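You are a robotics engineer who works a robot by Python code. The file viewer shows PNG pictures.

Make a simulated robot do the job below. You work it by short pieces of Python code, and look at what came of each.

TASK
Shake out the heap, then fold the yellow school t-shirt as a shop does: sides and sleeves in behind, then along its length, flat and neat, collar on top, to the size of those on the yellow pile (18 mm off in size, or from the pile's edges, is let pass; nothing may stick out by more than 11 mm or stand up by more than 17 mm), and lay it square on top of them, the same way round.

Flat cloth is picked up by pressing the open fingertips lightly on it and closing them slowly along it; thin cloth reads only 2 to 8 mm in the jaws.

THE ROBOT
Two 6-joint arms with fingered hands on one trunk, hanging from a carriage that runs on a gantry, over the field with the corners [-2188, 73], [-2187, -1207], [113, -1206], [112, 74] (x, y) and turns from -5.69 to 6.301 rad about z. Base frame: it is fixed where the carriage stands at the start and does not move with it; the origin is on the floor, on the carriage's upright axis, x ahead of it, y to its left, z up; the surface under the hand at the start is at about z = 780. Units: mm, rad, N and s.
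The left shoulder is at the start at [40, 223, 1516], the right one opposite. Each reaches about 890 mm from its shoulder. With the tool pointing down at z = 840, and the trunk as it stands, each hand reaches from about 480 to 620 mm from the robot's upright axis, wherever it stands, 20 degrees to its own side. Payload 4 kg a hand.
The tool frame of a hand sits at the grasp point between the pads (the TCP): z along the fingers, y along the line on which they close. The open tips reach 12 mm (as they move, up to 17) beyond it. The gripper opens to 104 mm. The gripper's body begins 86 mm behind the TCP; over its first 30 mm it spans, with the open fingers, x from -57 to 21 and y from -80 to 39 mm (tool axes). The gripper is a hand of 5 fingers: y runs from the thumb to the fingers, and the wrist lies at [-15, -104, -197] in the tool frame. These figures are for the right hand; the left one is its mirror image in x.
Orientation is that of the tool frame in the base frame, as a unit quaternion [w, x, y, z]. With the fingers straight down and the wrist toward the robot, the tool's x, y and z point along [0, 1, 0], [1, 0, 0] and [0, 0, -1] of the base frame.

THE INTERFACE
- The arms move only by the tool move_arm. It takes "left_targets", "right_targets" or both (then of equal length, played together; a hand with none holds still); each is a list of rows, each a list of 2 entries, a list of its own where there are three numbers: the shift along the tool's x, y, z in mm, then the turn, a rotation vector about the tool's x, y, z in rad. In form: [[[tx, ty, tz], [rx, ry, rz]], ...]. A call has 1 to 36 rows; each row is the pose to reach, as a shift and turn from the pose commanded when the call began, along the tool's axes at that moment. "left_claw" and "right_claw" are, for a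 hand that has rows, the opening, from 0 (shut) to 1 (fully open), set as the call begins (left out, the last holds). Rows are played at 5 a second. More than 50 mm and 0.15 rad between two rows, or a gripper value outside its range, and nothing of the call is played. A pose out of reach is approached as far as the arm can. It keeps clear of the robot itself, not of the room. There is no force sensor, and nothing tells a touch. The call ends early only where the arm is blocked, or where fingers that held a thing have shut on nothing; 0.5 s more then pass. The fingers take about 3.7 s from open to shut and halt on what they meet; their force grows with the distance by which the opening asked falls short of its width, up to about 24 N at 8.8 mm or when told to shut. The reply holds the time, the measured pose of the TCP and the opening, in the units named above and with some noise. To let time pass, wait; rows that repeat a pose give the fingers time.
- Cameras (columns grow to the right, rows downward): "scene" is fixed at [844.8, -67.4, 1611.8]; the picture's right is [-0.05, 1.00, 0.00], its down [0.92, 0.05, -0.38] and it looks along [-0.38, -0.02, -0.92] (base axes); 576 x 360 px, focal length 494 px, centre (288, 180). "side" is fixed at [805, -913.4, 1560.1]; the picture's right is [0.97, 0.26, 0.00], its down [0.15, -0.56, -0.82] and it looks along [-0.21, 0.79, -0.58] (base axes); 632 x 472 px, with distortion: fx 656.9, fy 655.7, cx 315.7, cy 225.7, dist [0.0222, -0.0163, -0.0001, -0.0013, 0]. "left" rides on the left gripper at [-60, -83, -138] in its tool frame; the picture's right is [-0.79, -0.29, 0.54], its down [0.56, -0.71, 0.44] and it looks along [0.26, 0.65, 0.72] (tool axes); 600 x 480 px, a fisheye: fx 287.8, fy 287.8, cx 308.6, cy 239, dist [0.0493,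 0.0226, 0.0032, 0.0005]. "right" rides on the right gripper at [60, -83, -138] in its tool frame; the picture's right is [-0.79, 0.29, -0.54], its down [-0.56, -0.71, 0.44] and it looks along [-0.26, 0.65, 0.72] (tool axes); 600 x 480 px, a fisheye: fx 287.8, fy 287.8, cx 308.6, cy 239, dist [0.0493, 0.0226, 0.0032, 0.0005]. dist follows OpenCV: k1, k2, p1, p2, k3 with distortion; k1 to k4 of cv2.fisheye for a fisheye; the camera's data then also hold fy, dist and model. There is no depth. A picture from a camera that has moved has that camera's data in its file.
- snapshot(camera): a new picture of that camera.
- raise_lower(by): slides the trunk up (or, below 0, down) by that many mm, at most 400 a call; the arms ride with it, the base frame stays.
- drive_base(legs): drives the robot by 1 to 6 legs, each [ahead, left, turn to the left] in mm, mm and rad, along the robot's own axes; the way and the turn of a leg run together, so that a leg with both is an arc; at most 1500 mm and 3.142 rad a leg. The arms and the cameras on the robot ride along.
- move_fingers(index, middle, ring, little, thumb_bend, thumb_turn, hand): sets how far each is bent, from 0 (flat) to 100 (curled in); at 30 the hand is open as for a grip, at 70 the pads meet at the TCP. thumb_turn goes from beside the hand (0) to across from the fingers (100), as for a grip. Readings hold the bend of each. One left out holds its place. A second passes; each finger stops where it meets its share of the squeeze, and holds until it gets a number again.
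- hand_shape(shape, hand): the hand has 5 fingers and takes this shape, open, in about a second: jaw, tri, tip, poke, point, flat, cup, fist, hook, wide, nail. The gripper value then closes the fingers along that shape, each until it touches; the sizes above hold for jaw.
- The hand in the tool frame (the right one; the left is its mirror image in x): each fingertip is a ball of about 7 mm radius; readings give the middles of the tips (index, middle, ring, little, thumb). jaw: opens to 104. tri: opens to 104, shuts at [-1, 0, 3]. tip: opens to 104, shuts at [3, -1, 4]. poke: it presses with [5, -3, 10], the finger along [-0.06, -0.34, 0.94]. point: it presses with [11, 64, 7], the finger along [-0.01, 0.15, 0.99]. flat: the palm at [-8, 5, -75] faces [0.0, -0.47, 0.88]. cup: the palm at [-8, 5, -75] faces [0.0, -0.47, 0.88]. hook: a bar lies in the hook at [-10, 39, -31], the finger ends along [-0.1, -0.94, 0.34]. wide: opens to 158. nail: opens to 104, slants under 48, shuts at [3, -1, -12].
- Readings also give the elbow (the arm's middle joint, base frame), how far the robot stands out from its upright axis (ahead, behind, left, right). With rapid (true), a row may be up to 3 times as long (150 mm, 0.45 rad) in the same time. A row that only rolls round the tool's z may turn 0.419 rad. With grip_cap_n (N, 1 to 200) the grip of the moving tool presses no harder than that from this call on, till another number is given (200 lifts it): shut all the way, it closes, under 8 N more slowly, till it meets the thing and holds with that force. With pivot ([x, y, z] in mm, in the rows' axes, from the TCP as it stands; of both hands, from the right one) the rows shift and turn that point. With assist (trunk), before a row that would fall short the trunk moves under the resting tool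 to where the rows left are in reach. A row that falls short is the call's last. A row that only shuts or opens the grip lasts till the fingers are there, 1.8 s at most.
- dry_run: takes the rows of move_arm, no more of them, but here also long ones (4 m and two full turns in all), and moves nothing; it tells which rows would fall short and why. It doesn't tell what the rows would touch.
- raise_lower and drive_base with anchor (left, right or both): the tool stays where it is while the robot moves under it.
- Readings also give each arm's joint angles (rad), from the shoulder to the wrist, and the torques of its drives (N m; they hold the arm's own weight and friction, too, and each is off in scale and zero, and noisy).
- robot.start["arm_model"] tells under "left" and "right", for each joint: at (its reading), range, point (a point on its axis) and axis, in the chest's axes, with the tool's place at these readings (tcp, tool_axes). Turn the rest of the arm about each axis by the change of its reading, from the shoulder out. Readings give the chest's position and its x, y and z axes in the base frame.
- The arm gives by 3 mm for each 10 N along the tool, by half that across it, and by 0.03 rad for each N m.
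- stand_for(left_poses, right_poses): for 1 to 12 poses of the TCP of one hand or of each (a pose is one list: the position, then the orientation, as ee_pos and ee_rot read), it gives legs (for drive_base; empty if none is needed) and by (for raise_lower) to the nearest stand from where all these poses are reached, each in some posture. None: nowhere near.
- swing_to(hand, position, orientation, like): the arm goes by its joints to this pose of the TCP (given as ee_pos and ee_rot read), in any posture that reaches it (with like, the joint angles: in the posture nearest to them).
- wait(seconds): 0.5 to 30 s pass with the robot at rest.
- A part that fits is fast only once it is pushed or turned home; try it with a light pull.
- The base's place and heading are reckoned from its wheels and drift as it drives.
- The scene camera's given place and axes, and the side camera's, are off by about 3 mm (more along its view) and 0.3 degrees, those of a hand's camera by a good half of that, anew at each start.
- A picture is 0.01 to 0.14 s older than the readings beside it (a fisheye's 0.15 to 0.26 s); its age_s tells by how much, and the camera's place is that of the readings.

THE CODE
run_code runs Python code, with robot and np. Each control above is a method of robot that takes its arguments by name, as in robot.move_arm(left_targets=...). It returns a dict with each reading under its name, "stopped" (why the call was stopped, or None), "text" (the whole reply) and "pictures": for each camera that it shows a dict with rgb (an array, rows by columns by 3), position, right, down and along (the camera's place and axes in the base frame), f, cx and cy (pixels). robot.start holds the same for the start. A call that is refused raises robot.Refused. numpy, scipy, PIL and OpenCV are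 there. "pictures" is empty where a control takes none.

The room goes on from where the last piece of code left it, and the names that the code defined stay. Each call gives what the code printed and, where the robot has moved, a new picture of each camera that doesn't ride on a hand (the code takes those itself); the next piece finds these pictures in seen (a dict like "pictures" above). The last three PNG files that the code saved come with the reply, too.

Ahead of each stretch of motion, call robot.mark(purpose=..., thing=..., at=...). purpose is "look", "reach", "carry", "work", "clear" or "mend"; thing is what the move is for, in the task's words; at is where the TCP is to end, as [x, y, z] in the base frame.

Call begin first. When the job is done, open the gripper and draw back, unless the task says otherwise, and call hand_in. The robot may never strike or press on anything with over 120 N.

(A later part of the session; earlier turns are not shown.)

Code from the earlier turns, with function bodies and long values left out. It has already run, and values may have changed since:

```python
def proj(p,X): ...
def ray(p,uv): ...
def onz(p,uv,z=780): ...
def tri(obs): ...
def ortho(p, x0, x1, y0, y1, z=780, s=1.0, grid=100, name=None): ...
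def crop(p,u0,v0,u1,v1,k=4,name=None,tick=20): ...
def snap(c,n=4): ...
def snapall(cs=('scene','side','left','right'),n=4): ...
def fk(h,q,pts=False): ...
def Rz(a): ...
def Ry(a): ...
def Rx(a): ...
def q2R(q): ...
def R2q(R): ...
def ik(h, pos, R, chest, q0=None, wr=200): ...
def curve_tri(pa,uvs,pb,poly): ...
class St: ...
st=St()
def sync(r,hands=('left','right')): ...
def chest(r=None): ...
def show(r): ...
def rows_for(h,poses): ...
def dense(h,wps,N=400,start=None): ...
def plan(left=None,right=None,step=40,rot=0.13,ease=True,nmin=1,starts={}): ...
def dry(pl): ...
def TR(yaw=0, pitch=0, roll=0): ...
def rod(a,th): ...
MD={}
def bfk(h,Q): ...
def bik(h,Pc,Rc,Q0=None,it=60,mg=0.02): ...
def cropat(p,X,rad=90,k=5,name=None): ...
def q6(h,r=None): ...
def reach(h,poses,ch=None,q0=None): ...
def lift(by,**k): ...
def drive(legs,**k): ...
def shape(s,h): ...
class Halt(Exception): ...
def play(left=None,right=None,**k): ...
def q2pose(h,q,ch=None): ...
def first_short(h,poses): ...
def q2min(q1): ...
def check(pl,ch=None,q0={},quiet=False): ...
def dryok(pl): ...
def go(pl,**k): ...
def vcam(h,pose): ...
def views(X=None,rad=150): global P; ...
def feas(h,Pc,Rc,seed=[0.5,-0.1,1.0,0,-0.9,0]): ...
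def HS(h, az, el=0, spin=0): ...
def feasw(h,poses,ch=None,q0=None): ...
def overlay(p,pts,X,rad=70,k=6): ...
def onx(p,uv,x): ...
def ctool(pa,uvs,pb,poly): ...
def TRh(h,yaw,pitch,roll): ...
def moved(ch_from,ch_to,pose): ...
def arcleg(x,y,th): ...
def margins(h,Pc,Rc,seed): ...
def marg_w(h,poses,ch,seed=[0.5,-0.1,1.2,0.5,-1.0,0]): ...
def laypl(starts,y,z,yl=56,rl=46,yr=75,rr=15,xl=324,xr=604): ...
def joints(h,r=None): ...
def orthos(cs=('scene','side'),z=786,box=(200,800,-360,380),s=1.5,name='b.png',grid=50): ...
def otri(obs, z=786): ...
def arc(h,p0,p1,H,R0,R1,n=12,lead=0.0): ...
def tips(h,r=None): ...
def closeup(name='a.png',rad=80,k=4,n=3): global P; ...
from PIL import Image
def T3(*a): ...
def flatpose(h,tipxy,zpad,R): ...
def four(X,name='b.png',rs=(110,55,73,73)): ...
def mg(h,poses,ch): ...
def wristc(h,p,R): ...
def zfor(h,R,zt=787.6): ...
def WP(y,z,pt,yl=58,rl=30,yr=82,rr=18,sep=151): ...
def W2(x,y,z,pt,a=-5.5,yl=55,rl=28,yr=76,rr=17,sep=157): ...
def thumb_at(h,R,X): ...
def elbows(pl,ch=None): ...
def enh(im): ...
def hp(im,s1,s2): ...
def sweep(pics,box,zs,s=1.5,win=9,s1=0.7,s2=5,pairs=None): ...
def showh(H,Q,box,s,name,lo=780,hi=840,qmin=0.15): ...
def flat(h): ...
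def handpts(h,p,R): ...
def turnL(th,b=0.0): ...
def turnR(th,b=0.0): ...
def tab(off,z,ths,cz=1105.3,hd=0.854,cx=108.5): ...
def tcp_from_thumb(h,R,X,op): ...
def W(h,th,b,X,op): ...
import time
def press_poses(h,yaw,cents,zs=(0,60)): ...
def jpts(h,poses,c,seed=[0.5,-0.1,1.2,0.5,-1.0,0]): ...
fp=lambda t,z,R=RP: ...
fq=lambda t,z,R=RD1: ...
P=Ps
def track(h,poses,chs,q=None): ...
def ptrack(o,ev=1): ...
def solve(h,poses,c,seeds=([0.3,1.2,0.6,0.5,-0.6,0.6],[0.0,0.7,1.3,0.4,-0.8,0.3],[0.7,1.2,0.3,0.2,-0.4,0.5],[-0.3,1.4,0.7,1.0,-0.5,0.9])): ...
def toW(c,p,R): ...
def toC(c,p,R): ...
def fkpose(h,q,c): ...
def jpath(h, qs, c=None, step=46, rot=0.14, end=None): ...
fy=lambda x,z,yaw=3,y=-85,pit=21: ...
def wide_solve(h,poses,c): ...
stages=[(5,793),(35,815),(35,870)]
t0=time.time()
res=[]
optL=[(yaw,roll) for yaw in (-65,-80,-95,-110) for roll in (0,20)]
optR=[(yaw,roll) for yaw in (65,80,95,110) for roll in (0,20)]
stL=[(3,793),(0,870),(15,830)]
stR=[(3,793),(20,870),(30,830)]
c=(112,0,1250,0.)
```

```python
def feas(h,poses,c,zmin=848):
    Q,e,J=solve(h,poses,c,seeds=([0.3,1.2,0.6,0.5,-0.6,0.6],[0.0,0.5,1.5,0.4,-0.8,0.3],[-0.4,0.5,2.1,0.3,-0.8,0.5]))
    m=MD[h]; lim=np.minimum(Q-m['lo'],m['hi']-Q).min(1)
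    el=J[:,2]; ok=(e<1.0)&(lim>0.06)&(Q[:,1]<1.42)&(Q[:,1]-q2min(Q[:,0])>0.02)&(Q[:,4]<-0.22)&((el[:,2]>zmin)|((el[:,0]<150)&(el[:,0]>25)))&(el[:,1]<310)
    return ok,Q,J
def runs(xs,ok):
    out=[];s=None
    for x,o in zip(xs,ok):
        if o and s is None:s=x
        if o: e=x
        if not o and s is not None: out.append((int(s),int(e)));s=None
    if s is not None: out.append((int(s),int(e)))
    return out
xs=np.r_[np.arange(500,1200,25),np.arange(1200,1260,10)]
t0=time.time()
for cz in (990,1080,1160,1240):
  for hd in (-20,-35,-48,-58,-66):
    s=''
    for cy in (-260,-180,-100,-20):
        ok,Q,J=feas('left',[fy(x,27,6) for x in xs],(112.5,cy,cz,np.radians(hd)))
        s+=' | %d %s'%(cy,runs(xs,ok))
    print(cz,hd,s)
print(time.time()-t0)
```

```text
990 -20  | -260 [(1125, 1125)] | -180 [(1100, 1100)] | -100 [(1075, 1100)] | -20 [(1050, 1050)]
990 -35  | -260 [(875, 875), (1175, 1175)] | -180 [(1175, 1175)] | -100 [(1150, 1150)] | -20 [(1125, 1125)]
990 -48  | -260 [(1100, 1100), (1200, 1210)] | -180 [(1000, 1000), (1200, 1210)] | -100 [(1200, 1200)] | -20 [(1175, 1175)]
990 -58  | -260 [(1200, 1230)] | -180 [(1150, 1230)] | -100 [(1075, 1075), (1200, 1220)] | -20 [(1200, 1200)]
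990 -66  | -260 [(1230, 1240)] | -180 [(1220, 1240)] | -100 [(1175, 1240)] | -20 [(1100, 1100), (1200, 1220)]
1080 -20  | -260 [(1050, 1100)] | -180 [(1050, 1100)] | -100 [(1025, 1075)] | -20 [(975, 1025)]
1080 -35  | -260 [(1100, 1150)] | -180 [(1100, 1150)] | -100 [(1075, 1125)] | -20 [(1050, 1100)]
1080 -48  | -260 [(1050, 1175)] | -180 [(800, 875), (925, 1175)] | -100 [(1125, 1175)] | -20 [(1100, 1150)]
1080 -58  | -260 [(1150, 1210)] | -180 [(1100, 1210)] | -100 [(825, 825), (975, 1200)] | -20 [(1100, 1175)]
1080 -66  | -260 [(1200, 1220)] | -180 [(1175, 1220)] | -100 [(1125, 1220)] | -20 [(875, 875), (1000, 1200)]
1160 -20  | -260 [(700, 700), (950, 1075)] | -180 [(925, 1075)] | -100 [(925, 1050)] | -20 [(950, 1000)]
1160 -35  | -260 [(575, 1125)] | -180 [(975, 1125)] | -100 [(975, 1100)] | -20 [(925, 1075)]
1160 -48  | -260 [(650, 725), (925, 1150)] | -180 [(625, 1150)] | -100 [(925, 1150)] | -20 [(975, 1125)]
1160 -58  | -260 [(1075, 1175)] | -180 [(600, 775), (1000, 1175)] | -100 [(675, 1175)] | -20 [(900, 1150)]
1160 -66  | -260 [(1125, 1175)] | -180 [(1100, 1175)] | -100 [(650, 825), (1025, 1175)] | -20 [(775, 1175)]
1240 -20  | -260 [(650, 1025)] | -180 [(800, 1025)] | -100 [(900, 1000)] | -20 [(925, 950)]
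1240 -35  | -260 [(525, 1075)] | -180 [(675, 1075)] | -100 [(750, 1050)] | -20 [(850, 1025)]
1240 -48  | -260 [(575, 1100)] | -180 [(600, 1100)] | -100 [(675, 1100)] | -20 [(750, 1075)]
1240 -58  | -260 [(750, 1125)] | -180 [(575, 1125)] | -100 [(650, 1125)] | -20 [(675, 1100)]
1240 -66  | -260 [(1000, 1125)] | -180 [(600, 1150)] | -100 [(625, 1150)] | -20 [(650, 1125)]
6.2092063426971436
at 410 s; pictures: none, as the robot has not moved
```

```python
def lerpc(a,b,n): a=np.array(a,float);b=np.array(b,float); return [a+(b-a)*t for t in np.linspace(0,1,n)]
c0=chest(); c1=(112.5,-74,c0[2],np.radians(-64))
o=track('left',[st.cmd['left']]*4,lerpc(c0,c1,4)); ptrack(o); print('drag')
ps=[fy(x,27,6) for x in (1215,1200,1185,1170)]
o=track('left',ps,[c1]*4,o[-1][0]); ptrack(o); print('lift')
c2=(112.5,-74,1130,np.radians(-64))
o=track('left',[ps[-1]]*5,lerpc(c1,c2,5),o[-1][0]); ptrack(o); print('drag')
ps=[fy(x,27,6,y) for x,y in ((1150,-85),(1120,-86),(1080,-90),(1040,-92),(1000,-92),(970,-90),(950,-88))]
o=track('left',ps,[c2]*len(ps),o[-1][0]); ptrack(o)
```

```text
q [ 0.18  1.26  0.8   0.39 -0.78  1.05] e 0.0 body 1.45 elb [668  -3 894] wr [ 969 -107  905]
  q [ 0.53  1.11  0.7   0.19 -0.81  0.86] e 0.0 body 1.38 elb [662 -30 874] wr [ 969 -107  905]
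  q [ 0.75  1.    0.6   0.03 -0.78  0.76] e 0.0 body 1.34 elb [659 -51 875] wr [ 969 -107  905]
  q [ 0.94  0.9   0.46 -0.11 -0.72  0.71] e 0.0 body 1.30 elb [656 -67 889] wr [ 969 -107  905]
drag
  q [ 0.76  0.93  0.68 -0.01 -0.84  0.77] e 0.0 body 1.28 elb [650 -38 862] wr [ 956 -107  905]
  q [ 0.6   0.97  0.86  0.06 -0.92  0.85] e 0.0 body 1.26 elb [645  -9 848] wr [ 941 -107  905]
  q [ 0.47  1.01  1.    0.11 -0.98  0.93] e 0.0 body 1.26 elb [641  18 842] wr [ 926 -107  905]
  q [ 0.35  1.06  1.12  0.16 -1.03  1.02] e 0.0 body 1.28 elb [638  43 844] wr [ 911 -107  905]
lift
  q [ 0.35  1.06  1.12  0.16 -1.03  1.02] e 0.0 body 1.28 elb [638  43 844] wr [ 911 -107  905]
  q [ 0.33  1.02  1.06  0.11 -0.96  1.05] e 0.0 body 1.22 elb [632  37 864] wr [ 911 -107  905]
  q [ 0.33  0.96  0.99  0.04 -0.89  1.08] e 0.0 body 1.17 elb [625  28 884] wr [ 911 -107  905]
  q [ 0.36  0.91  0.89 -0.03 -0.8   1.1 ] e 0.0 body 1.12 elb [619  14 907] wr [ 911 -107  905]
  q [ 0.4   0.85  0.75 -0.12 -0.7   1.13] e 0.0 body 1.07 elb [614  -4 932] wr [ 911 -107  905]
drag
  q [ 0.26  0.88  0.93 -0.08 -0.79  1.21] e 0.0 body 1.07 elb [606  28 925] wr [ 891 -107  905]
  q [ 0.08  0.92  1.14 -0.05 -0.89  1.33] e 0.0 body 1.11 elb [598  66 926] wr [ 861 -108  905]
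  q [-0.1   0.98  1.36 -0.04 -1.01  1.48] e 0.0 body 1.17 elb [591 103 935] wr [ 821 -112  905]
  q [-0.26  1.03  1.54 -0.04 -1.11  1.62] e 0.0 body 1.22 elb [589 133 952] wr [ 781 -114  905]
  q [-0.42  1.1   1.7  -0.04 -1.2   1.78] e 0.0 body 1.29 elb [591 155 976] wr [ 741 -114  905]
  q [-0.55  1.18  1.82 -0.03 -1.26  1.91] e 0.0 body 1.37 elb [ 597  166 1002] wr [ 711 -112  905]
  q [-0.67  1.26  1.89 -0.02 -1.3   2.04] e 0.0 body 1.45 elb [ 607  168 1030] wr [ 691 -110  905]
at 410 s; pictures: none, as the robot has not moved
```

```python
c0=chest(); c1=(c0[0],c0[1],1085,c0[3])
o=track('left',[st.cmd['left']]*4,lerpc(c0,c1,4)); ptrack(o); print('drag')
ps=[fy(x,27,yw) for x,yw in ((1220,6),(1210,6),(1200,6),(1190,6),(1180,6))]
o=track('left',ps,[c1]*len(ps),o[-1][0]); ptrack(o); print('drive')
c2=(112.5,-74,1085,np.radians(-64))
o=track('left',[ps[-1]]*4,lerpc(c1,c2,4),o[-1][0]); ptrack(o); print('drag')
ps=[fy(x,27,6,y) for x,y in ((1150,-85),(1120,-86),(1080,-90),(1040,-92),(1000,-92),(970,-90),(950,-88))]
o=track('left',ps,[c2]*len(ps),o[-1][0]); ptrack(o)
```

```text
q [ 0.18  1.26  0.8   0.39 -0.78  1.05] e 0.0 body 1.45 elb [668  -3 894] wr [ 969 -107  905]
  q [ 0.26  1.19  0.72  0.31 -0.73  1.03] e 0.0 body 1.38 elb [663 -18 905] wr [ 969 -107  905]
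  q [ 0.36  1.11  0.59  0.21 -0.65  1.  ] e 0.0 body 1.33 elb [659 -40 922] wr [ 969 -107  905]
  q [ 0.55  1.04  0.36  0.07 -0.5   0.95] e 0.0 body 1.31 elb [657 -78 951] wr [ 969 -107  905]
drag
  q [ 0.32  1.08  0.57  0.16 -0.6   1.08] e 0.0 body 1.28 elb [652 -40 939] wr [ 961 -107  905]
  q [ 0.13  1.12  0.73  0.21 -0.65  1.21] e 0.0 body 1.31 elb [651  -9 940] wr [ 951 -107  905]
  q [-0.03  1.17  0.84  0.25 -0.69  1.33] e 0.0 body 1.36 elb [651  15 949] wr [ 941 -107  905]
  q [-0.19  1.22  0.94  0.28 -0.71  1.47] e 0.0 body 1.41 elb [652  34 964] wr [ 931 -107  905]
  q [-0.37  1.3   1.03  0.31 -0.71  1.63] e 0.0 body 1.49 elb [656  49 988] wr [ 921 -107  905]
drive
  q [-0.37  1.3   1.03  0.31 -0.71  1.63] e 0.0 body 1.49 elb [656  49 988] wr [ 921 -107  905]
  q [ 0.    1.13  0.97  0.18 -0.78  1.34] e 0.0 body 1.32 elb [641  38 938] wr [ 921 -107  905]
  q [ 0.24  1.01  0.9   0.07 -0.79  1.16] e 0.0 body 1.20 elb [631  20 914] wr [ 921 -107  905]
  q [ 0.43  0.9   0.83 -0.03 -0.79  1.05] e 0.0 body 1.14 elb [624   2 903] wr [ 921 -107  905]
drag
  q [ 0.21  0.96  1.08  0.03 -0.9   1.19] e 0.0 body 1.15 elb [615  49 899] wr [ 891 -107  905]
  q [ 0.02  1.03  1.27  0.06 -0.99  1.34] e 0.0 body 1.22 elb [611  86 909] wr [ 861 -108  905]
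  q [-0.2   1.13  1.48  0.09 -1.08  1.55] e 0.0 body 1.32 elb [611 123 936] wr [ 821 -112  905]
  q [-0.56  1.4   1.67  0.18 -1.12  1.95] e 0.8 body 1.59 elb [ 633  141 1020] wr [ 781 -115  905]
  q [-0.73  1.52  1.84  0.2  -1.21  2.16] e 29.2 body 1.71 elb [ 644  128 1053] wr [ 731 -134  894]
  q [-0.62  1.37  1.94  0.13 -1.34  2.01] e 34.1 body 1.56 elb [ 627  150 1011] wr [ 700 -137  897]
  q [-0.7   1.42  2.01  0.13 -1.39  2.11] e 40.9 body 1.61 elb [ 631  147 1025] wr [ 675 -138  892]
at 410 s; pictures: none, as the robot has not moved
```

```python
robot.mark(purpose='carry',thing='yellow pile',at=[910,-103,760])
r=go(dict(left=[fy(1222,27,7),fy(1215,27,8)]))
lift(100,anchor='left')
print(np.round(tips('left'),1),st.r['left_bend'],st.cmd['left'][0].round(1),fy(1215,27,8)[0].round(1))
views()
Image.fromarray(ortho(P['left'],1100,1400,-240,20,z=817,s=3,grid=20)).save('b.png')
```

```text
left n 2 maxerr 0.0  body 1.49@0 lim 0.83 |q5| 0.81 dq 0.14 elb y<21 z>900 wr y<-112 z>905 end [-0.07  1.35  0.93  0.46 -0.82  1.28]
t 411.2 stopped None chest [114.5   -74.3   990.6    -1.285]
  left [1129.6 -107.3  762.7] err [4.1 0.6 4.3] rot err 0.020 w 36.9 q [-0.02  1.34  0.    0.91  0.42 -0.82  1.25] elb [667.0, 18.0, 909.1]
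  right [ 318.4 -660.6 1110.6] err [ 1.2  0.  -0.2] rot err 0.002 w 33.1 q [ 1.42 -0.2   0.    1.34  0.95 -1.75 -0.36] elb [72.0, -480.0, 968.0]
t 413.4 stopped None chest [ 114.4    -74.1   1088.2     -1.285]
  left [1129.1 -107.3  762.6] err [0. 0. 0.] rot err 0.000 w 36.9 q [ 0.32  1.06  0.    0.58  0.08 -0.62  1.15] elb [649.0, -43.0, 938.0]
  right [ 318.2 -660.5 1210.3] err [0. 0. 0.] rot err 0.000 w 33.1 q [ 1.42 -0.2   0.    1.33  0.96 -1.75 -0.35] elb [72.0, -480.0, 1068.0]
[[1210.8 -111.7  821.7]
 [1218.7  -85.8  822. ]
 [1168.7 -142.3  827.6]] [0.0, 0.0, 1.0, 6.0, 72.0, 0.0] [1129.1 -107.3  762.6] [1125.5 -107.9  758.4]
at 413 s; pictures: scene, side, a.png, b.png
```

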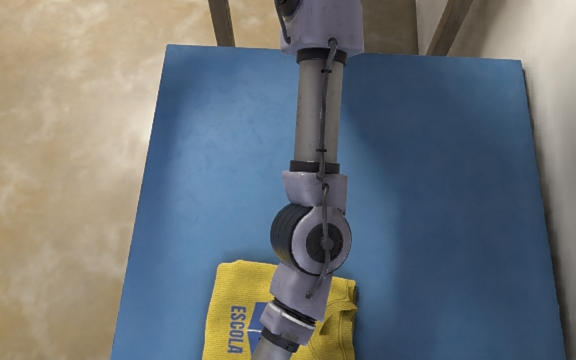

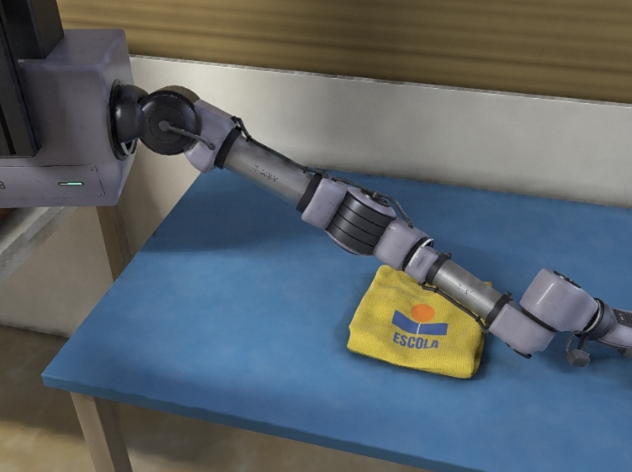

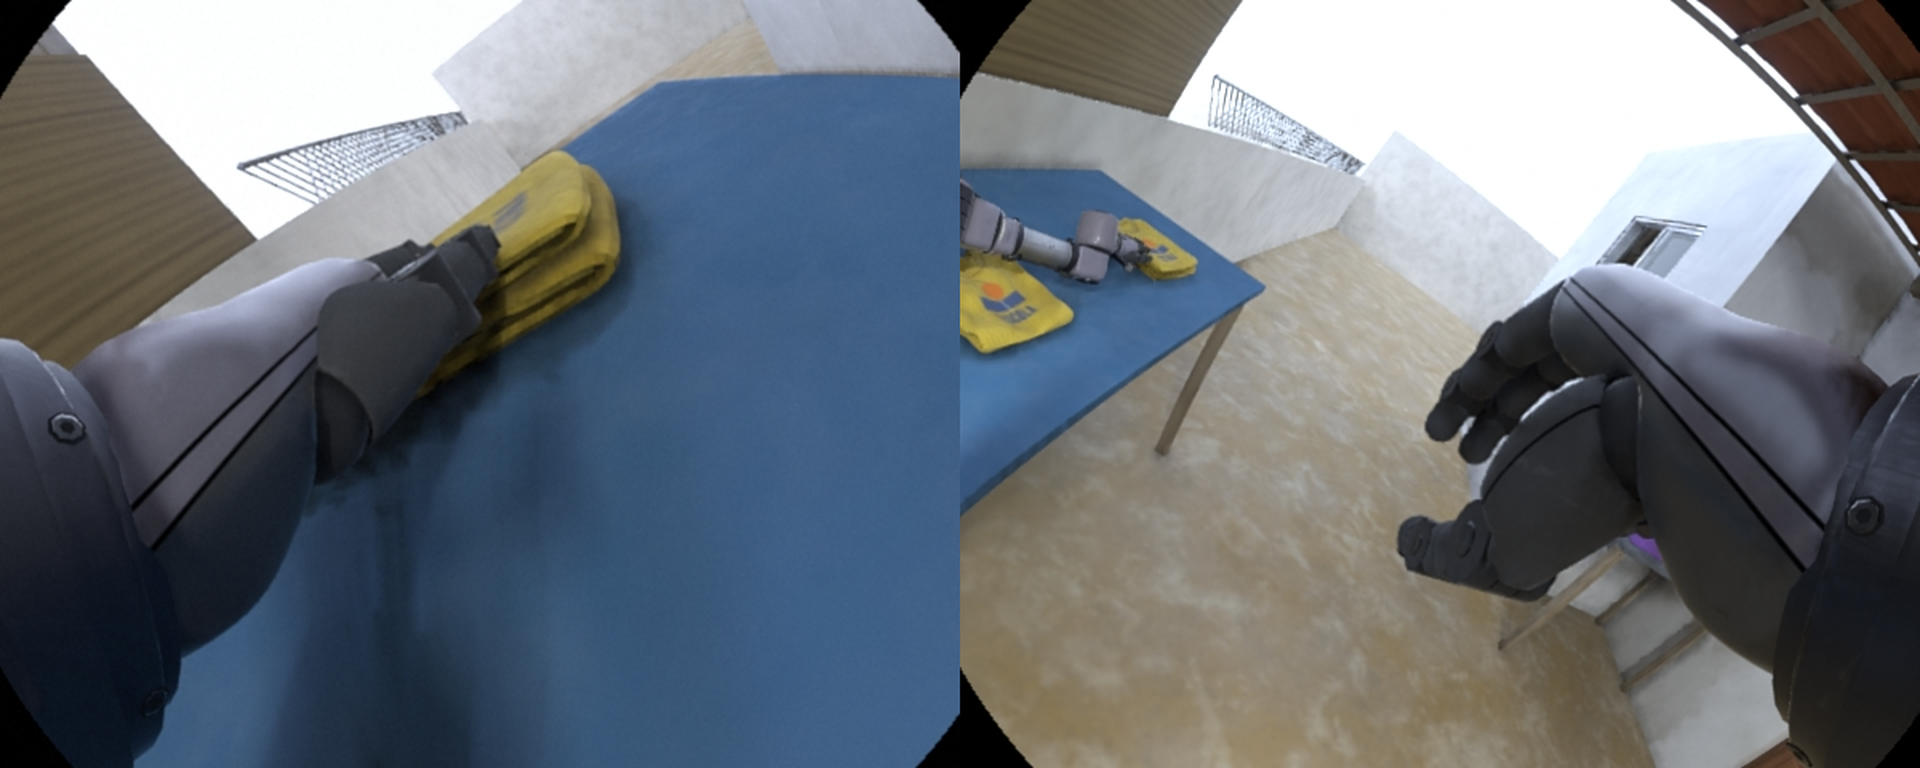

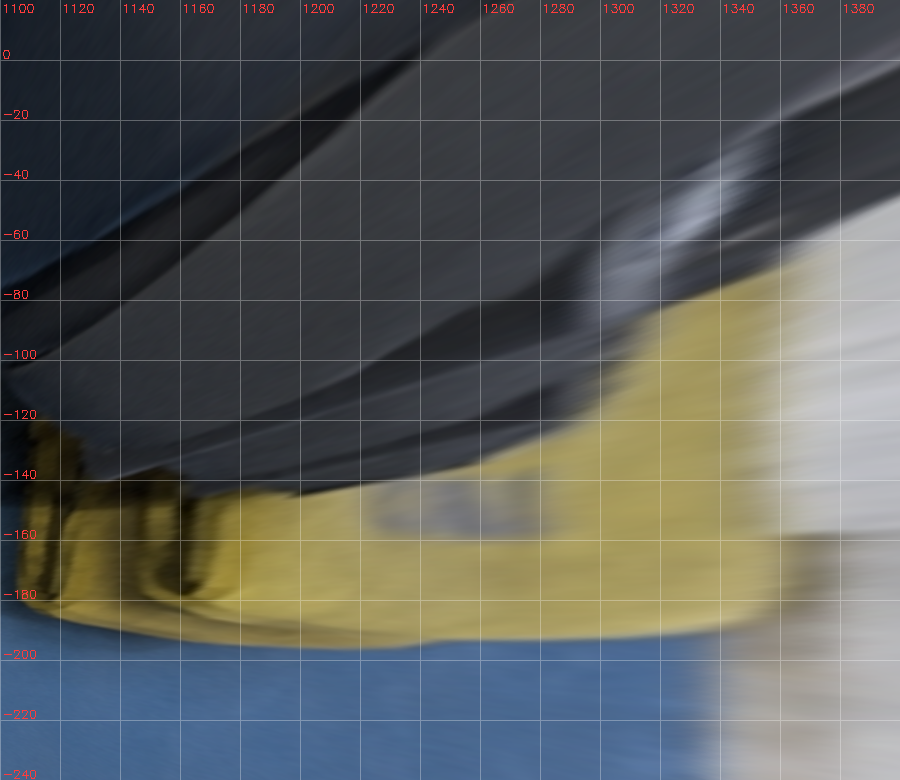

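```python
st.cmd['left']=fy(1214.5,27,8)
r=go(dict(left=[fy(1208,27,8),fy(1196,27,8),fy(1184,27,8),fy(1178,27,8)]))
keep=st.cmd['left']; before=np.array(st.r['left_ee_pos'])
leg=arcleg(112,-74,np.radians(-61)); drive([leg],anchor='left')
st.cmd['left']=(keep[0]+np.array(st.r['left_ee_pos'])-before,keep[1])
print(np.round(tips('left'),1),st.r['left_bend'],st.cmd['left'][0].round(1),st.r['text'][-100:])
ps=[fy(x,27,8,y) for x,y in ((1150,-85),(1120,-85),(1080,-85),(1040,-85),(1000,-85),(980,-85))]
ptrack(track('left',ps,[chest()]*len(ps)))
```

```text
left n 4 maxerr 0.0  body 1.28@0 lim 0.67 |q5| 0.68 dq 0.18 elb y<42 z>938 wr y<-116 z>905 end [-0.26  1.25  1.01  0.27 -0.77  1.58]
t 414.7 stopped None chest [ 113.8    -74.1   1088.1     -1.285]
  left [1091.3 -107.4  761. ] err [2.8 0.5 2.6] rot err 0.014 w 37.2 q [-0.24  1.24  0.    1.    0.25 -0.76  1.57] elb [650.0, 40.0, 971.0]
  right [ 317.7 -660.5 1210.4] err [-0.5  0.   0.1] rot err 0.000 w 33.1 q [ 1.42 -0.2   0.    1.33  0.96 -1.75 -0.35] elb [72.0, -480.0, 1068.0]
t 417.1 stopped None chest [ 112.1    -73.7   1088.2     -1.066]
  left [1091.3 -108.5  763.7] err [0. 0. 0.] rot err 0.000 w 36.9 q [ 0.6   0.8   0.    0.72 -0.19 -0.76  1.02] elb [618.0, -23.0, 906.0]
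  right [ 438.3 -601.8 1210.6] err [0. 0. 0.] rot err 0.000 w 33.1 q [ 1.42 -0.2   0.    1.33  0.96 -1.75 -0.35] elb [159.0, -479.0, 1068.0]
[[1172.8 -112.3  822.5]
 [1180.1  -85.9  823.1]
 [1131.2 -143.4  828.6]] [0.0, 0.0, 1.0, 6.0, 72.0, 0.0] [1088.5 -109.   761.1] , 1088.2]
chest axes: [[0.4835, -0.8754, 0.0003], [0.8754, 0.4835, 0.0011], [-0.0011, -0.0002, 1.0]]
  q [ 0.4   0.83  0.98 -0.11 -0.91  1.1 ] e 0.0 body 1.06 elb [607  19 887] wr [ 892 -116  905]
  q [ 0.24  0.87  1.18 -0.07 -1.01  1.2 ] e 0.0 body 1.06 elb [597  55 881] wr [ 862 -116  905]
  q [ 0.05  0.93  1.4  -0.04 -1.13  1.33] e 0.0 body 1.12 elb [589  97 886] wr [ 822 -116  905]
  q [-0.11  1.    1.59 -0.02 -1.22  1.47] e 0.0 body 1.19 elb [584 131 900] wr [ 782 -116  905]
  q [-0.27  1.07  1.76 -0.   -1.31  1.62] e 0.0 body 1.26 elb [584 157 921] wr [ 742 -116  905]
  q [-0.34  1.11  1.83  0.   -1.35  1.69] e 0.0 body 1.30 elb [585 168 932] wr [ 722 -116  905]
at 417 s; pictures: scene, side
```

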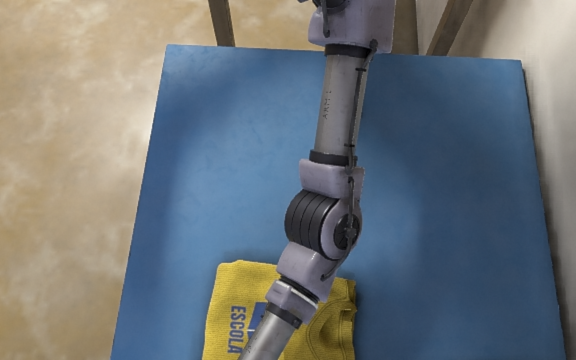

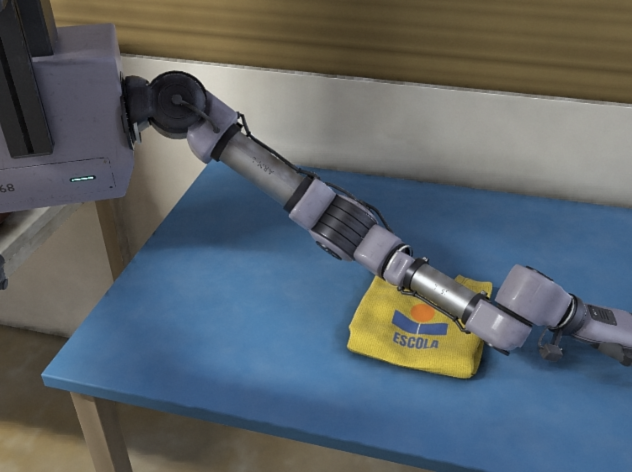

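```python
pl=plan(left=[fy(1170,27,8),fy(1000,27,8)],step=22,rot=0.05)
r=go(pl)
print(np.round(tips('left'),1),st.r['left_bend'])
views(); P54=P
Image.fromarray(ortho(P['side'],620,1180,-280,120,z=810,s=2.5,grid=50)).save('b.png')
```

```text
left n 10 maxerr 0.0  body 1.06@1 lim 0.70 |q5| 0.82 dq 0.17 elb y<157 z>881 wr y<-116 z>905 end [-0.27  1.07  1.76 -0.   -1.31  1.62]
t 419.5 stopped None chest [ 112.     -74.    1088.2     -1.066]
  left [ 915.1 -107.3  762.1] err [4.6 0.6 3.7] rot err 0.036 w 36.9 q [-0.26  1.06  0.    1.74 -0.04 -1.3   1.61] elb [581.0, 157.0, 918.0]
  right [ 438.  -602.3 1210.7] err [-0.3 -0.5  0.1] rot err 0.002 w 33.1 q [ 1.42 -0.2   0.    1.33  0.96 -1.75 -0.35] elb [159.0, -479.0, 1068.0]
[[ 995.5 -111.8  822.3]
 [1003.   -85.4  823.1]
 [ 953.7 -142.7  827.5]] [0.0, 0.0, 0.0, 6.0, 72.0, 0.0]
at 419 s; pictures: scene, side, a.png, b.png
```

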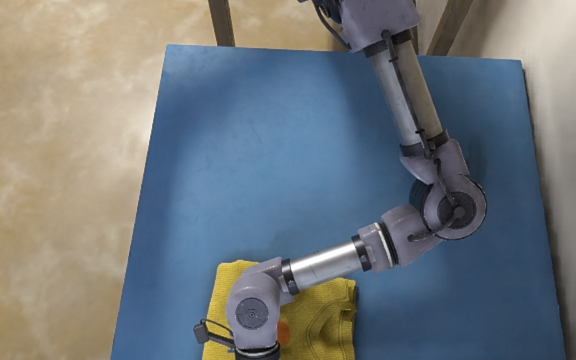

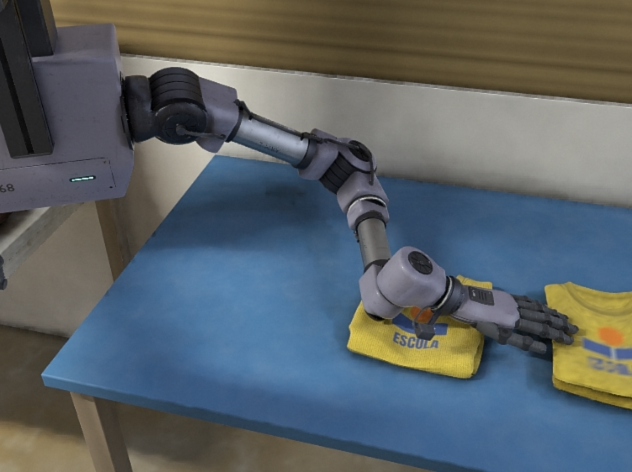

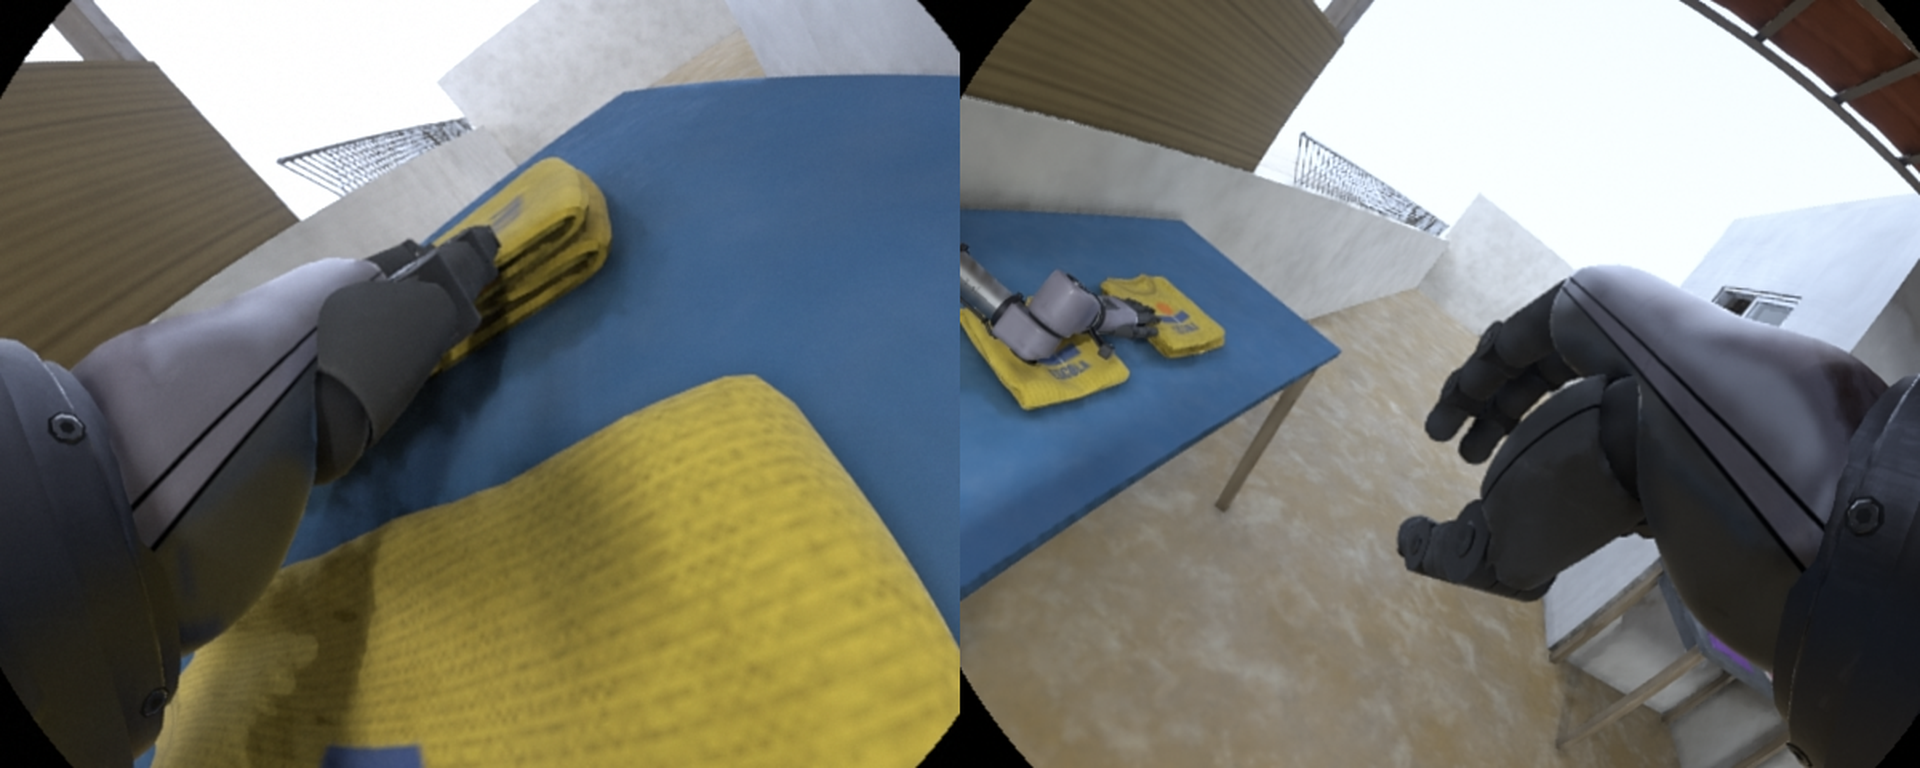

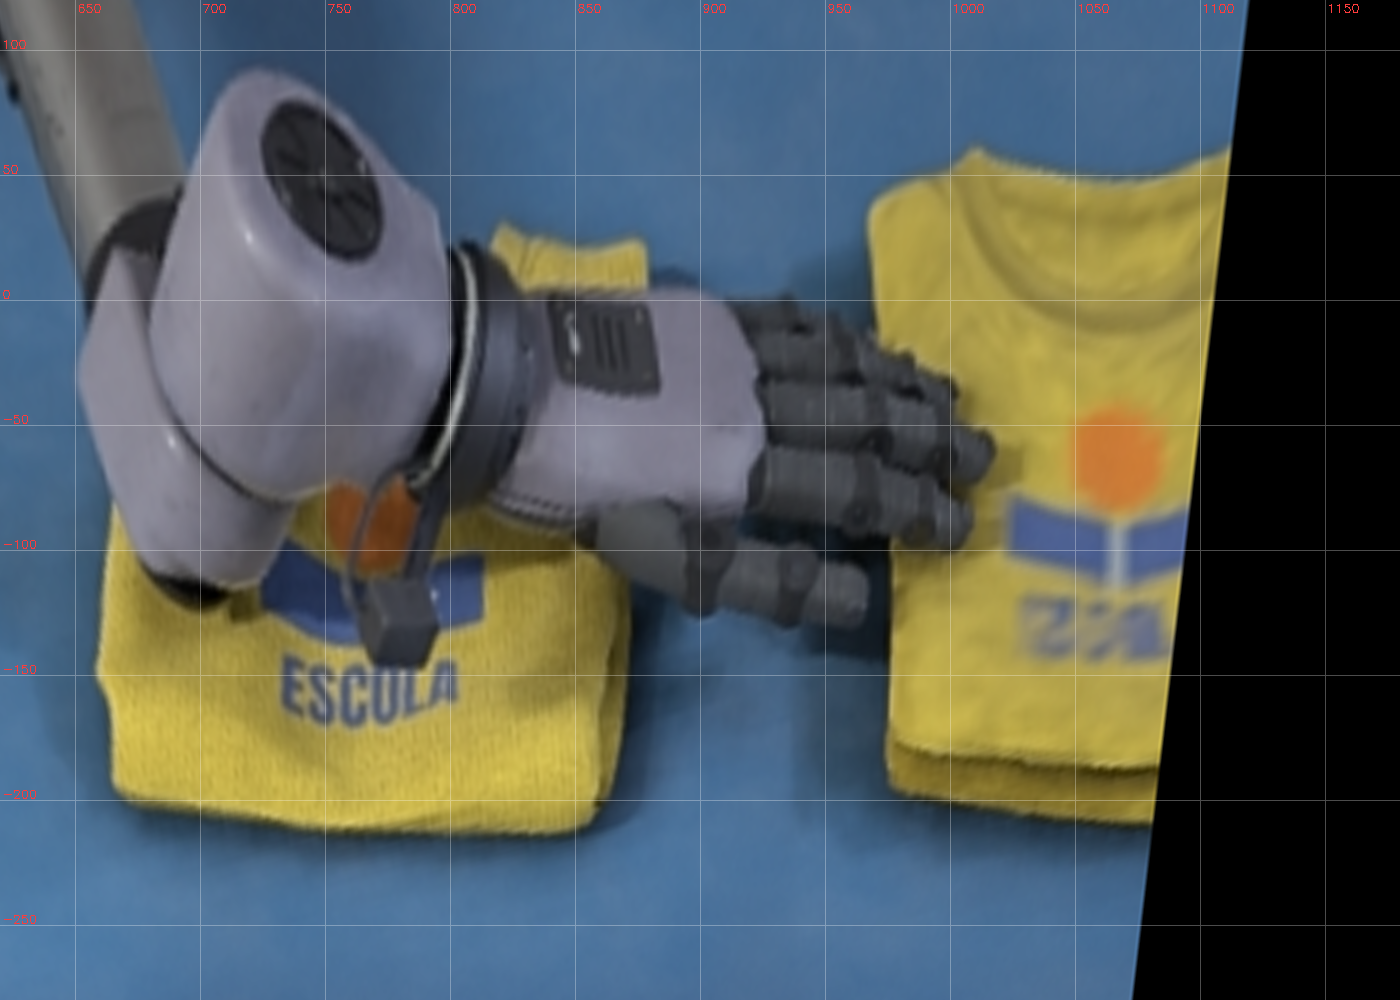

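```python
t0=time.time(); res=[]
optL=[(yaw,roll) for yaw in (35,45,55,65) for roll in (30,38,45)]
optR=[(yaw,roll) for yaw in (80,90,100) for roll in (0,10)]
stages=[(6,793),(6,840),(25,870),(30,828)]
for rot in (0,-15):
 for xc in (470,520,570):
  for hd in (40,48,56,64):
    for off in (460,510,560,610):
      for cz in (1110,1180,1250):
        c=(112,-off,cz,np.radians(hd)); best={}
        for h,opt,dx in (('left',optL,-80),('right',optR,78)):
            v=Rz(np.radians(rot))@np.array([dx,0,0.])
            ps=[(np.array([xc,0,z])+v,TRh(h,yaw+rot,pit,roll)) for yaw,roll in opt for pit,z in stages]
            m,Q,J=wide_solve(h,ps,c); best[h]=m.reshape(len(opt),-1).min(1)
        res.append((xc,hd,off,cz,best['left'],best['right'],rot))
print(time.time()-t0)
for rot in (0,-15):
  for xc in (470,520,570):
    print('rot',rot,'xc',xc)
    for i,(yl,rl) in enumerate(optL):
        b=max(((min(r_[4][i],r_[5].max()),r_) for r_ in res if r_[0]==xc and r_[6]==rot),key=lambda a:a[0])
        if b[0]>0.1 and yl>=45: print('   L',yl,rl,'m %.2f'%b[0],b[1][1:4],'R',[optR[j] for j in np.where(b[1][5]>0.1)[0]])
```

```text
10.2494957447052
rot 0 xc 470
   L 45 30 m 0.28 (48, 510, 1180) R [(100, 10)]
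   L 45 38 m 0.43 (56, 560, 1110) R [(90, 10), (100, 0), (100, 10)]
   L 45 45 m 0.56 (64, 610, 1110) R [(80, 0), (80, 10), (90, 0), (90, 10), (100, 0), (100, 10)]
   L 55 30 m 0.19 (56, 610, 1110) R [(80, 10), (90, 0), (90, 10), (100, 0)]
   L 55 38 m 0.21 (56, 610, 1110) R [(80, 10), (90, 0), (90, 10), (100, 0)]
   L 55 45 m 0.29 (56, 560, 1180) R [(80, 10), (90, 0), (90, 10), (100, 0), (100, 10)]
   L 65 45 m 0.21 (56, 610, 1110) R [(80, 10), (90, 0), (90, 10), (100, 0)]
rot 0 xc 520
   L 45 30 m 0.20 (48, 560, 1110) R [(80, 10), (90, 0)]
   L 45 38 m 0.23 (64, 610, 1180) R [(80, 0), (80, 10), (90, 0)]
   L 45 45 m 0.44 (48, 510, 1110) R [(80, 10), (90, 0), (90, 10), (100, 0), (100, 10)]
   L 55 38 m 0.20 (48, 560, 1110) R [(80, 10), (90, 0)]
   L 55 45 m 0.20 (48, 560, 1110) R [(80, 10), (90, 0)]
rot 0 xc 570
   L 45 38 m 0.12 (64, 610, 1110) R [(80, 0), (80, 10), (90, 0)]
   L 45 45 m 0.30 (64, 610, 1110) R [(80, 0), (80, 10), (90, 0)]
rot -15 xc 470
   L 45 30 m 0.55 (64, 610, 1110) R [(90, 10), (100, 0), (100, 10)]
   L 45 38 m 0.58 (64, 560, 1180) R [(90, 10), (100, 0), (100, 10)]
   L 45 45 m 0.49 (64, 560, 1110) R [(90, 10), (100, 0), (100, 10)]
   L 55 30 m 0.46 (64, 610, 1180) R [(90, 10), (100, 0), (100, 10)]
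   L 55 38 m 0.62 (64, 610, 1110) R [(90, 10), (100, 0), (100, 10)]
   L 55 45 m 0.58 (64, 610, 1110) R [(90, 10), (100, 0), (100, 10)]
   L 65 30 m 0.30 (56, 610, 1180) R [(100, 10)]
   L 65 38 m 0.37 (64, 610, 1180) R [(90, 10), (100, 0), (100, 10)]
   L 65 45 m 0.56 (64, 610, 1180) R [(90, 10), (100, 0), (100, 10)]
rot -15 xc 520
   L 45 30 m 0.54 (56, 560, 1180) R [(90, 10), (100, 0), (100, 10)]
   L 45 38 m 0.54 (56, 560, 1180) R [(90, 10), (100, 0), (100, 10)]
   L 45 45 m 0.57 (56, 510, 1180) R [(90, 10), (100, 0), (100, 10)]
   L 55 30 m 0.40 (56, 610, 1110) R [(80, 10), (90, 0), (90, 10), (100, 0), (100, 10)]
   L 55 38 m 0.50 (56, 560, 1180) R [(90, 10), (100, 0), (100, 10)]
   L 55 45 m 0.61 (56, 560, 1110) R [(90, 10), (100, 0), (100, 10)]
   L 65 30 m 0.32 (56, 610, 1110) R [(80, 10), (90, 0), (90, 10), (100, 0), (100, 10)]
   L 65 38 m 0.40 (56, 610, 1110) R [(80, 10), (90, 0), (90, 10), (100, 0), (100, 10)]
   L 65 45 m 0.40 (56, 610, 1110) R [(80, 10), (90, 0), (90, 10), (100, 0), (100, 10)]
rot -15 xc 570
   L 45 30 m 0.45 (56, 560, 1180) R [(80, 0), (80, 10), (90, 0), (90, 10), (100, 0), (100, 10)]
   L 45 38 m 0.57 (56, 560, 1110) R [(80, 0), (80, 10), (90, 0), (90, 10), (100, 0), (100, 10)]
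   L 45 45 m 0.56 (48, 510, 1110) R [(90, 10), (100, 0), (100, 10)]
   L 55 30 m 0.25 (48, 560, 1110) R [(80, 10), (90, 0), (90, 10), (100, 0)]
   L 55 38 m 0.37 (40, 460, 1180) R [(100, 10)]
   L 55 45 m 0.53 (48, 510, 1110) R [(90, 10), (100, 0), (100, 10)]
   L 65 30 m 0.19 (56, 610, 1110) R [(80, 0), (80, 10), (90, 0)]
   L 65 38 m 0.25 (48, 560, 1110) R [(80, 10), (90, 0), (90, 10), (100, 0)]
   L 65 45 m 0.25 (48, 560, 1110) R [(80, 10), (90, 0), (90, 10), (100, 0)]
at 419 s; pictures: none, as the robot has not moved
```

```python
t0=time.time(); res=[]
Y0s=(10,-5,-20,-35); Y1s=(22,10,-5)
us=np.linspace(0,1,4); ws=np.linspace(0,1,6)
for hd in (-10,-22,-35,-48):
  for cx in (40,112):
    for cy in (-380,-300,-220,-140):
      for cz in (1220,1300):
        c=(cx,cy,cz,np.radians(hd))
        ps=[fy(820-164*u,0,Y-16*u,-100+221*u) for Y in Y0s for u in us]+[fy(1000-545*w,27,Y-22*w,-85-40*w) for Y in Y1s for w in ws]
        ok,Q,J=feas('left',ps,c,zmin=870)
        a=ok[:len(Y0s)*4].reshape(-1,4); b=ok[len(Y0s)*4:].reshape(-1,6)
        res.append((int(a.all(1).any())*10+int(b.sum(1).max()),hd,cx,cy,cz,[Y for Y,k in zip(Y0s,a.all(1)) if k],[''.join('x' if k else '.' for k in row) for row in b]))
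res.sort(key=lambda a:-a[0])
for r_ in res[:30]: print(r_)
print(time.time()-t0)
```

```text
(16, -10, 112, -380, 1220, [-20], ['xxxxxx', 'xxxxx.', 'xxxx..'])
(16, -10, 112, -300, 1220, [-20, -35], ['xx....', 'xxxx..', 'xxxxxx'])
(16, -22, 112, -300, 1300, [-35], ['.xxxxx', 'xxxxxx', '.xxx.x'])
(16, -35, 112, -220, 1300, [10], ['xxxx..', 'xxxxxx', 'xxxxx.'])
(15, -10, 40, -380, 1220, [-5, -20], ['.xxxxx', '.xxxxx', '.xxxx.'])
(15, -10, 40, -300, 1220, [10, -5, -20, -35], ['.xx...', '.xxxxx', '.xxxxx'])
(15, -10, 40, -300, 1300, [-5, -20], ['..xx..', '..xxxx', '.xxxxx'])
(15, -10, 112, -380, 1300, [-5, -20], ['.xxxxx', '.xxx.x', '.xxx..'])
(15, -10, 112, -300, 1300, [-5, -20, -35], ['.xx...', '.xxxxx', '.xxxxx'])
(15, -10, 112, -220, 1300, [-5, -20, -35], ['.x....', '.x....', '.xxxxx'])
(15, -22, 40, -300, 1220, [-35], ['.xxxx.', '.xxxxx', '.xxxx.'])
(15, -22, 40, -300, 1300, [-20], ['.xxxxx', '.xxxxx', '.xxx..'])
(15, -22, 40, -220, 1220, [10, -35], ['.xx...', '.xxx..', '.xxxxx'])
(15, -22, 40, -220, 1300, [-20, -35], ['.xxx..', '.xxxx.', '.xxxxx'])
(15, -22, 112, -220, 1220, [10], ['xxx...', 'xxx...', 'xxxxx.'])
(15, -22, 112, -220, 1300, [10, -35], ['.xx...', 'xxxx..', '.xxxxx'])
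(15, -35, 40, -220, 1300, [10], ['.xxxx.', '.xxxxx', '.xxxxx'])
(15, -48, 40, -140, 1300, [10], ['.xxxx.', 'xxxxx.', '.xxxxx'])
(15, -48, 112, -140, 1300, [10], ['xxxx..', 'xxxxx.', 'xxxxx.'])
(14, -10, 40, -380, 1300, [-5], ['..xxx.', '..xxx.', '.xxxx.'])
(14, -10, 40, -220, 1220, [10, -5, -20, -35], ['.x....', '.x....', '.xxxx.'])
(14, -10, 40, -220, 1300, [10, -20, -35], ['......', '..x...', '..xxxx'])
(14, -10, 112, -220, 1220, [-20, -35], ['......', 'xx....', 'xxxx..'])
(14, -35, 40, -140, 1300, [10], ['.xxx..', '.xxxx.', '.xxxx.'])
(14, -35, 112, -140, 1300, [10], ['.xx...', 'xxxx..', 'xxxx..'])
(13, -22, 40, -140, 1220, [10], ['.x....', '.xx...', '.xxx..'])
(13, -22, 40, -140, 1300, [-35], ['..x...', '.xx...', '.xxx..'])
(12, -22, 112, -140, 1300, [10], ['.x....', '.x....', '.xx...'])
(11, -10, 40, -140, 1220, [-20, -35], ['......', '.x....', '.x....'])
(11, -10, 112, -140, 1300, [-20, -35], ['.x....', '.x....', '.x....'])
5.18506932258606
at 419 s; pictures: none, as the robot has not moved
```

```python
c0=chest(); c1=(c0[0],c0[1],1220,c0[3]); c2=(111,-365,1220,np.radians(-13))
def arcpts(a,b,n):
    d=b[3]-a[3]; v=Rz(a[3]).T@np.array([b[0]-a[0],b[1]-a[1],0.])
    if abs(d)>1e-3: v=Rz(-d/2)@v*(d/2)/np.sin(d/2)
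    out=[]
    for t in np.linspace(0,1,n):
        dd=d*t; w=v*t
        if abs(dd)>1e-6: w=Rz(dd/2)@w*np.sin(dd/2)/(dd/2)
        p=np.array(a[:3])+Rz(a[3])@w; out.append((p[0],p[1],a[2],a[3]+dd))
    return out
chs=arcpts(c1,c2,7); print(np.round(chs,2).tolist())
hp=(st.cmd['left'][0]+[0,0,132],st.cmd['left'][1])
o=track('left',[hp]*7,chs); ptrack(o); print('to packet')
ps=[fy(940,120,-3,-92),fy(870,85,-13,-98),fy(822,55,-18,-100),fy(820,0,-18,-100)]+[fy(820-164*u,-4,-18-16*u,-100+221*u) for u in (.25,.5,.75,1)]+[fy(660,70,-30,115),fy(760,90,-10,40),fy(900,85,10,-60),fy(998,60,20,-104)]+[fy(1000-560*w,27,20-22*w,-106-40*w) for w in np.linspace(0,1,7)]
o=track('left',ps,[c2]*len(ps),o[-1][0]); ptrack(o)
```

```text
[[112.0, -74.0, 1220.0, -1.07], [94.73, -120.83, 1220.0, -0.93], [84.16, -169.61, 1220.0, -0.79], [80.5, -219.39, 1220.0, -0.65], [83.82, -269.2, 1220.0, -0.51], [94.05, -318.05, 1220.0, -0.37], [111.0, -365.0, 1220.0, -0.23]]
  q [-0.27  1.07  1.76  0.   -1.31  1.62] e 0.0 body 1.26 elb [ 584  158 1054] wr [ 742 -116 1037]
  q [ 0.03  0.82  1.63 -0.12 -1.22  1.25] e 0.0 body 1.01 elb [520 103 986] wr [ 742 -116 1037]
  q [ 0.22  0.66  1.52 -0.17 -1.13  1.01] e 0.0 body 0.85 elb [482  45 961] wr [ 742 -116 1037]
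  q [ 0.36  0.53  1.42 -0.19 -1.04  0.82] e 0.0 body 0.74 elb [458  -9 952] wr [ 742 -116 1037]
  q [ 0.48  0.41  1.33 -0.19 -0.97  0.66] e 0.0 body 0.66 elb [444 -57 953] wr [ 742 -116 1037]
  q [ 0.57  0.31  1.26 -0.17 -0.91  0.51] e 0.0 body 0.59 elb [436 -99 959] wr [ 742 -116 1037]
  q [ 0.64  0.21  1.19 -0.14 -0.86  0.37] e 0.0 body 0.51 elb [ 435 -137  967] wr [ 742 -116 1037]
to packet
  q [ 0.38  0.32  1.47  0.15 -0.86  0.18] e 0.0 body 0.54 elb [371 -85 928] wr [681 -74 998]
  q [ 0.13  0.46  1.68  0.41 -0.78  0.07] e 0.0 body 0.65 elb [302 -25 917] wr [618 -35 963]
  q [-0.04  0.53  1.75  0.53 -0.68  0.01] e 0.0 body 0.72 elb [258   8 922] wr [576 -15 933]
  q [-0.03  0.46  1.61  0.57 -0.57 -0.13] e 0.0 body 0.65 elb [256 -14 910] wr [574 -15 878]
  q [-0.19  0.69  1.64  0.91 -0.43 -0.26] e 0.0 body 0.88 elb [228  61 954] wr [540  57 874]
  q [-0.37  0.97  1.62  1.56 -0.27 -0.69] e 0.0 body 1.16 elb [ 223  129 1027] wr [506 129 874]
  q [-0.46  1.18  1.37  2.65 -0.44 -1.63] e 0.0 body 1.37 elb [ 242  160 1090] wr [474 200 874]
  q [-0.48  1.21  1.11  2.83 -0.74 -1.86] e 0.0 body 1.40 elb [ 244  164 1098] wr [443 270 874]
  q [-1.04  1.73  0.97  2.84 -0.96 -2.1 ] e 262.0 body 1.92 elb [ 337  160 1221] wr [ 477  356 1012]
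  q [-0.58  1.53  1.79  2.84  0.27 -1.49] e 45.8 body 1.72 elb [ 294  174 1190] wr [511 100 970]
  q [ 0.26  0.59  1.58  2.84  0.91 -2.64] e 130.1 body 0.78 elb [343   6 951] wr [646 -90 961]
  q [ 0.67  0.27  0.96  2.82  0.74 -2.5 ] e 0.0 body 0.59 elb [ 444 -119  978] wr [ 752 -188  938]
  q [ 0.7   0.25  0.8   2.73  0.64 -2.42] e 0.0 body 0.58 elb [ 452 -128  985] wr [ 754 -190  905]
  q [ 0.32  0.31  1.39  2.84  0.83 -2.51] e 19.5 body 0.52 elb [353 -83 919] wr [ 657 -179  902]
  q [ 0.03  0.39  1.76  2.84  0.92 -2.48] e 38.6 body 0.58 elb [269 -39 903] wr [ 561 -168  900]
  q [-0.24  0.47  2.04  2.84  0.93 -2.39] e 37.0 body 0.66 elb [192   5 915] wr [ 465 -158  901]
  q [-0.53  0.53  2.26  2.84  0.89 -2.25] e 9.1 body 0.72 elb [119  42 949] wr [ 368 -151  904]
  q [-0.84  0.54  2.41  2.68  0.78 -2.11] e 0.0 body 0.73 elb [  46   61 1000] wr [ 273 -142  905]
  q [-1.13  0.43  2.48  2.37  0.57 -1.97] e 11.1 body 0.62 elb [ -31   44 1060] wr [ 187 -134  905]
at 419 s; pictures: none, as the robot has not moved
```

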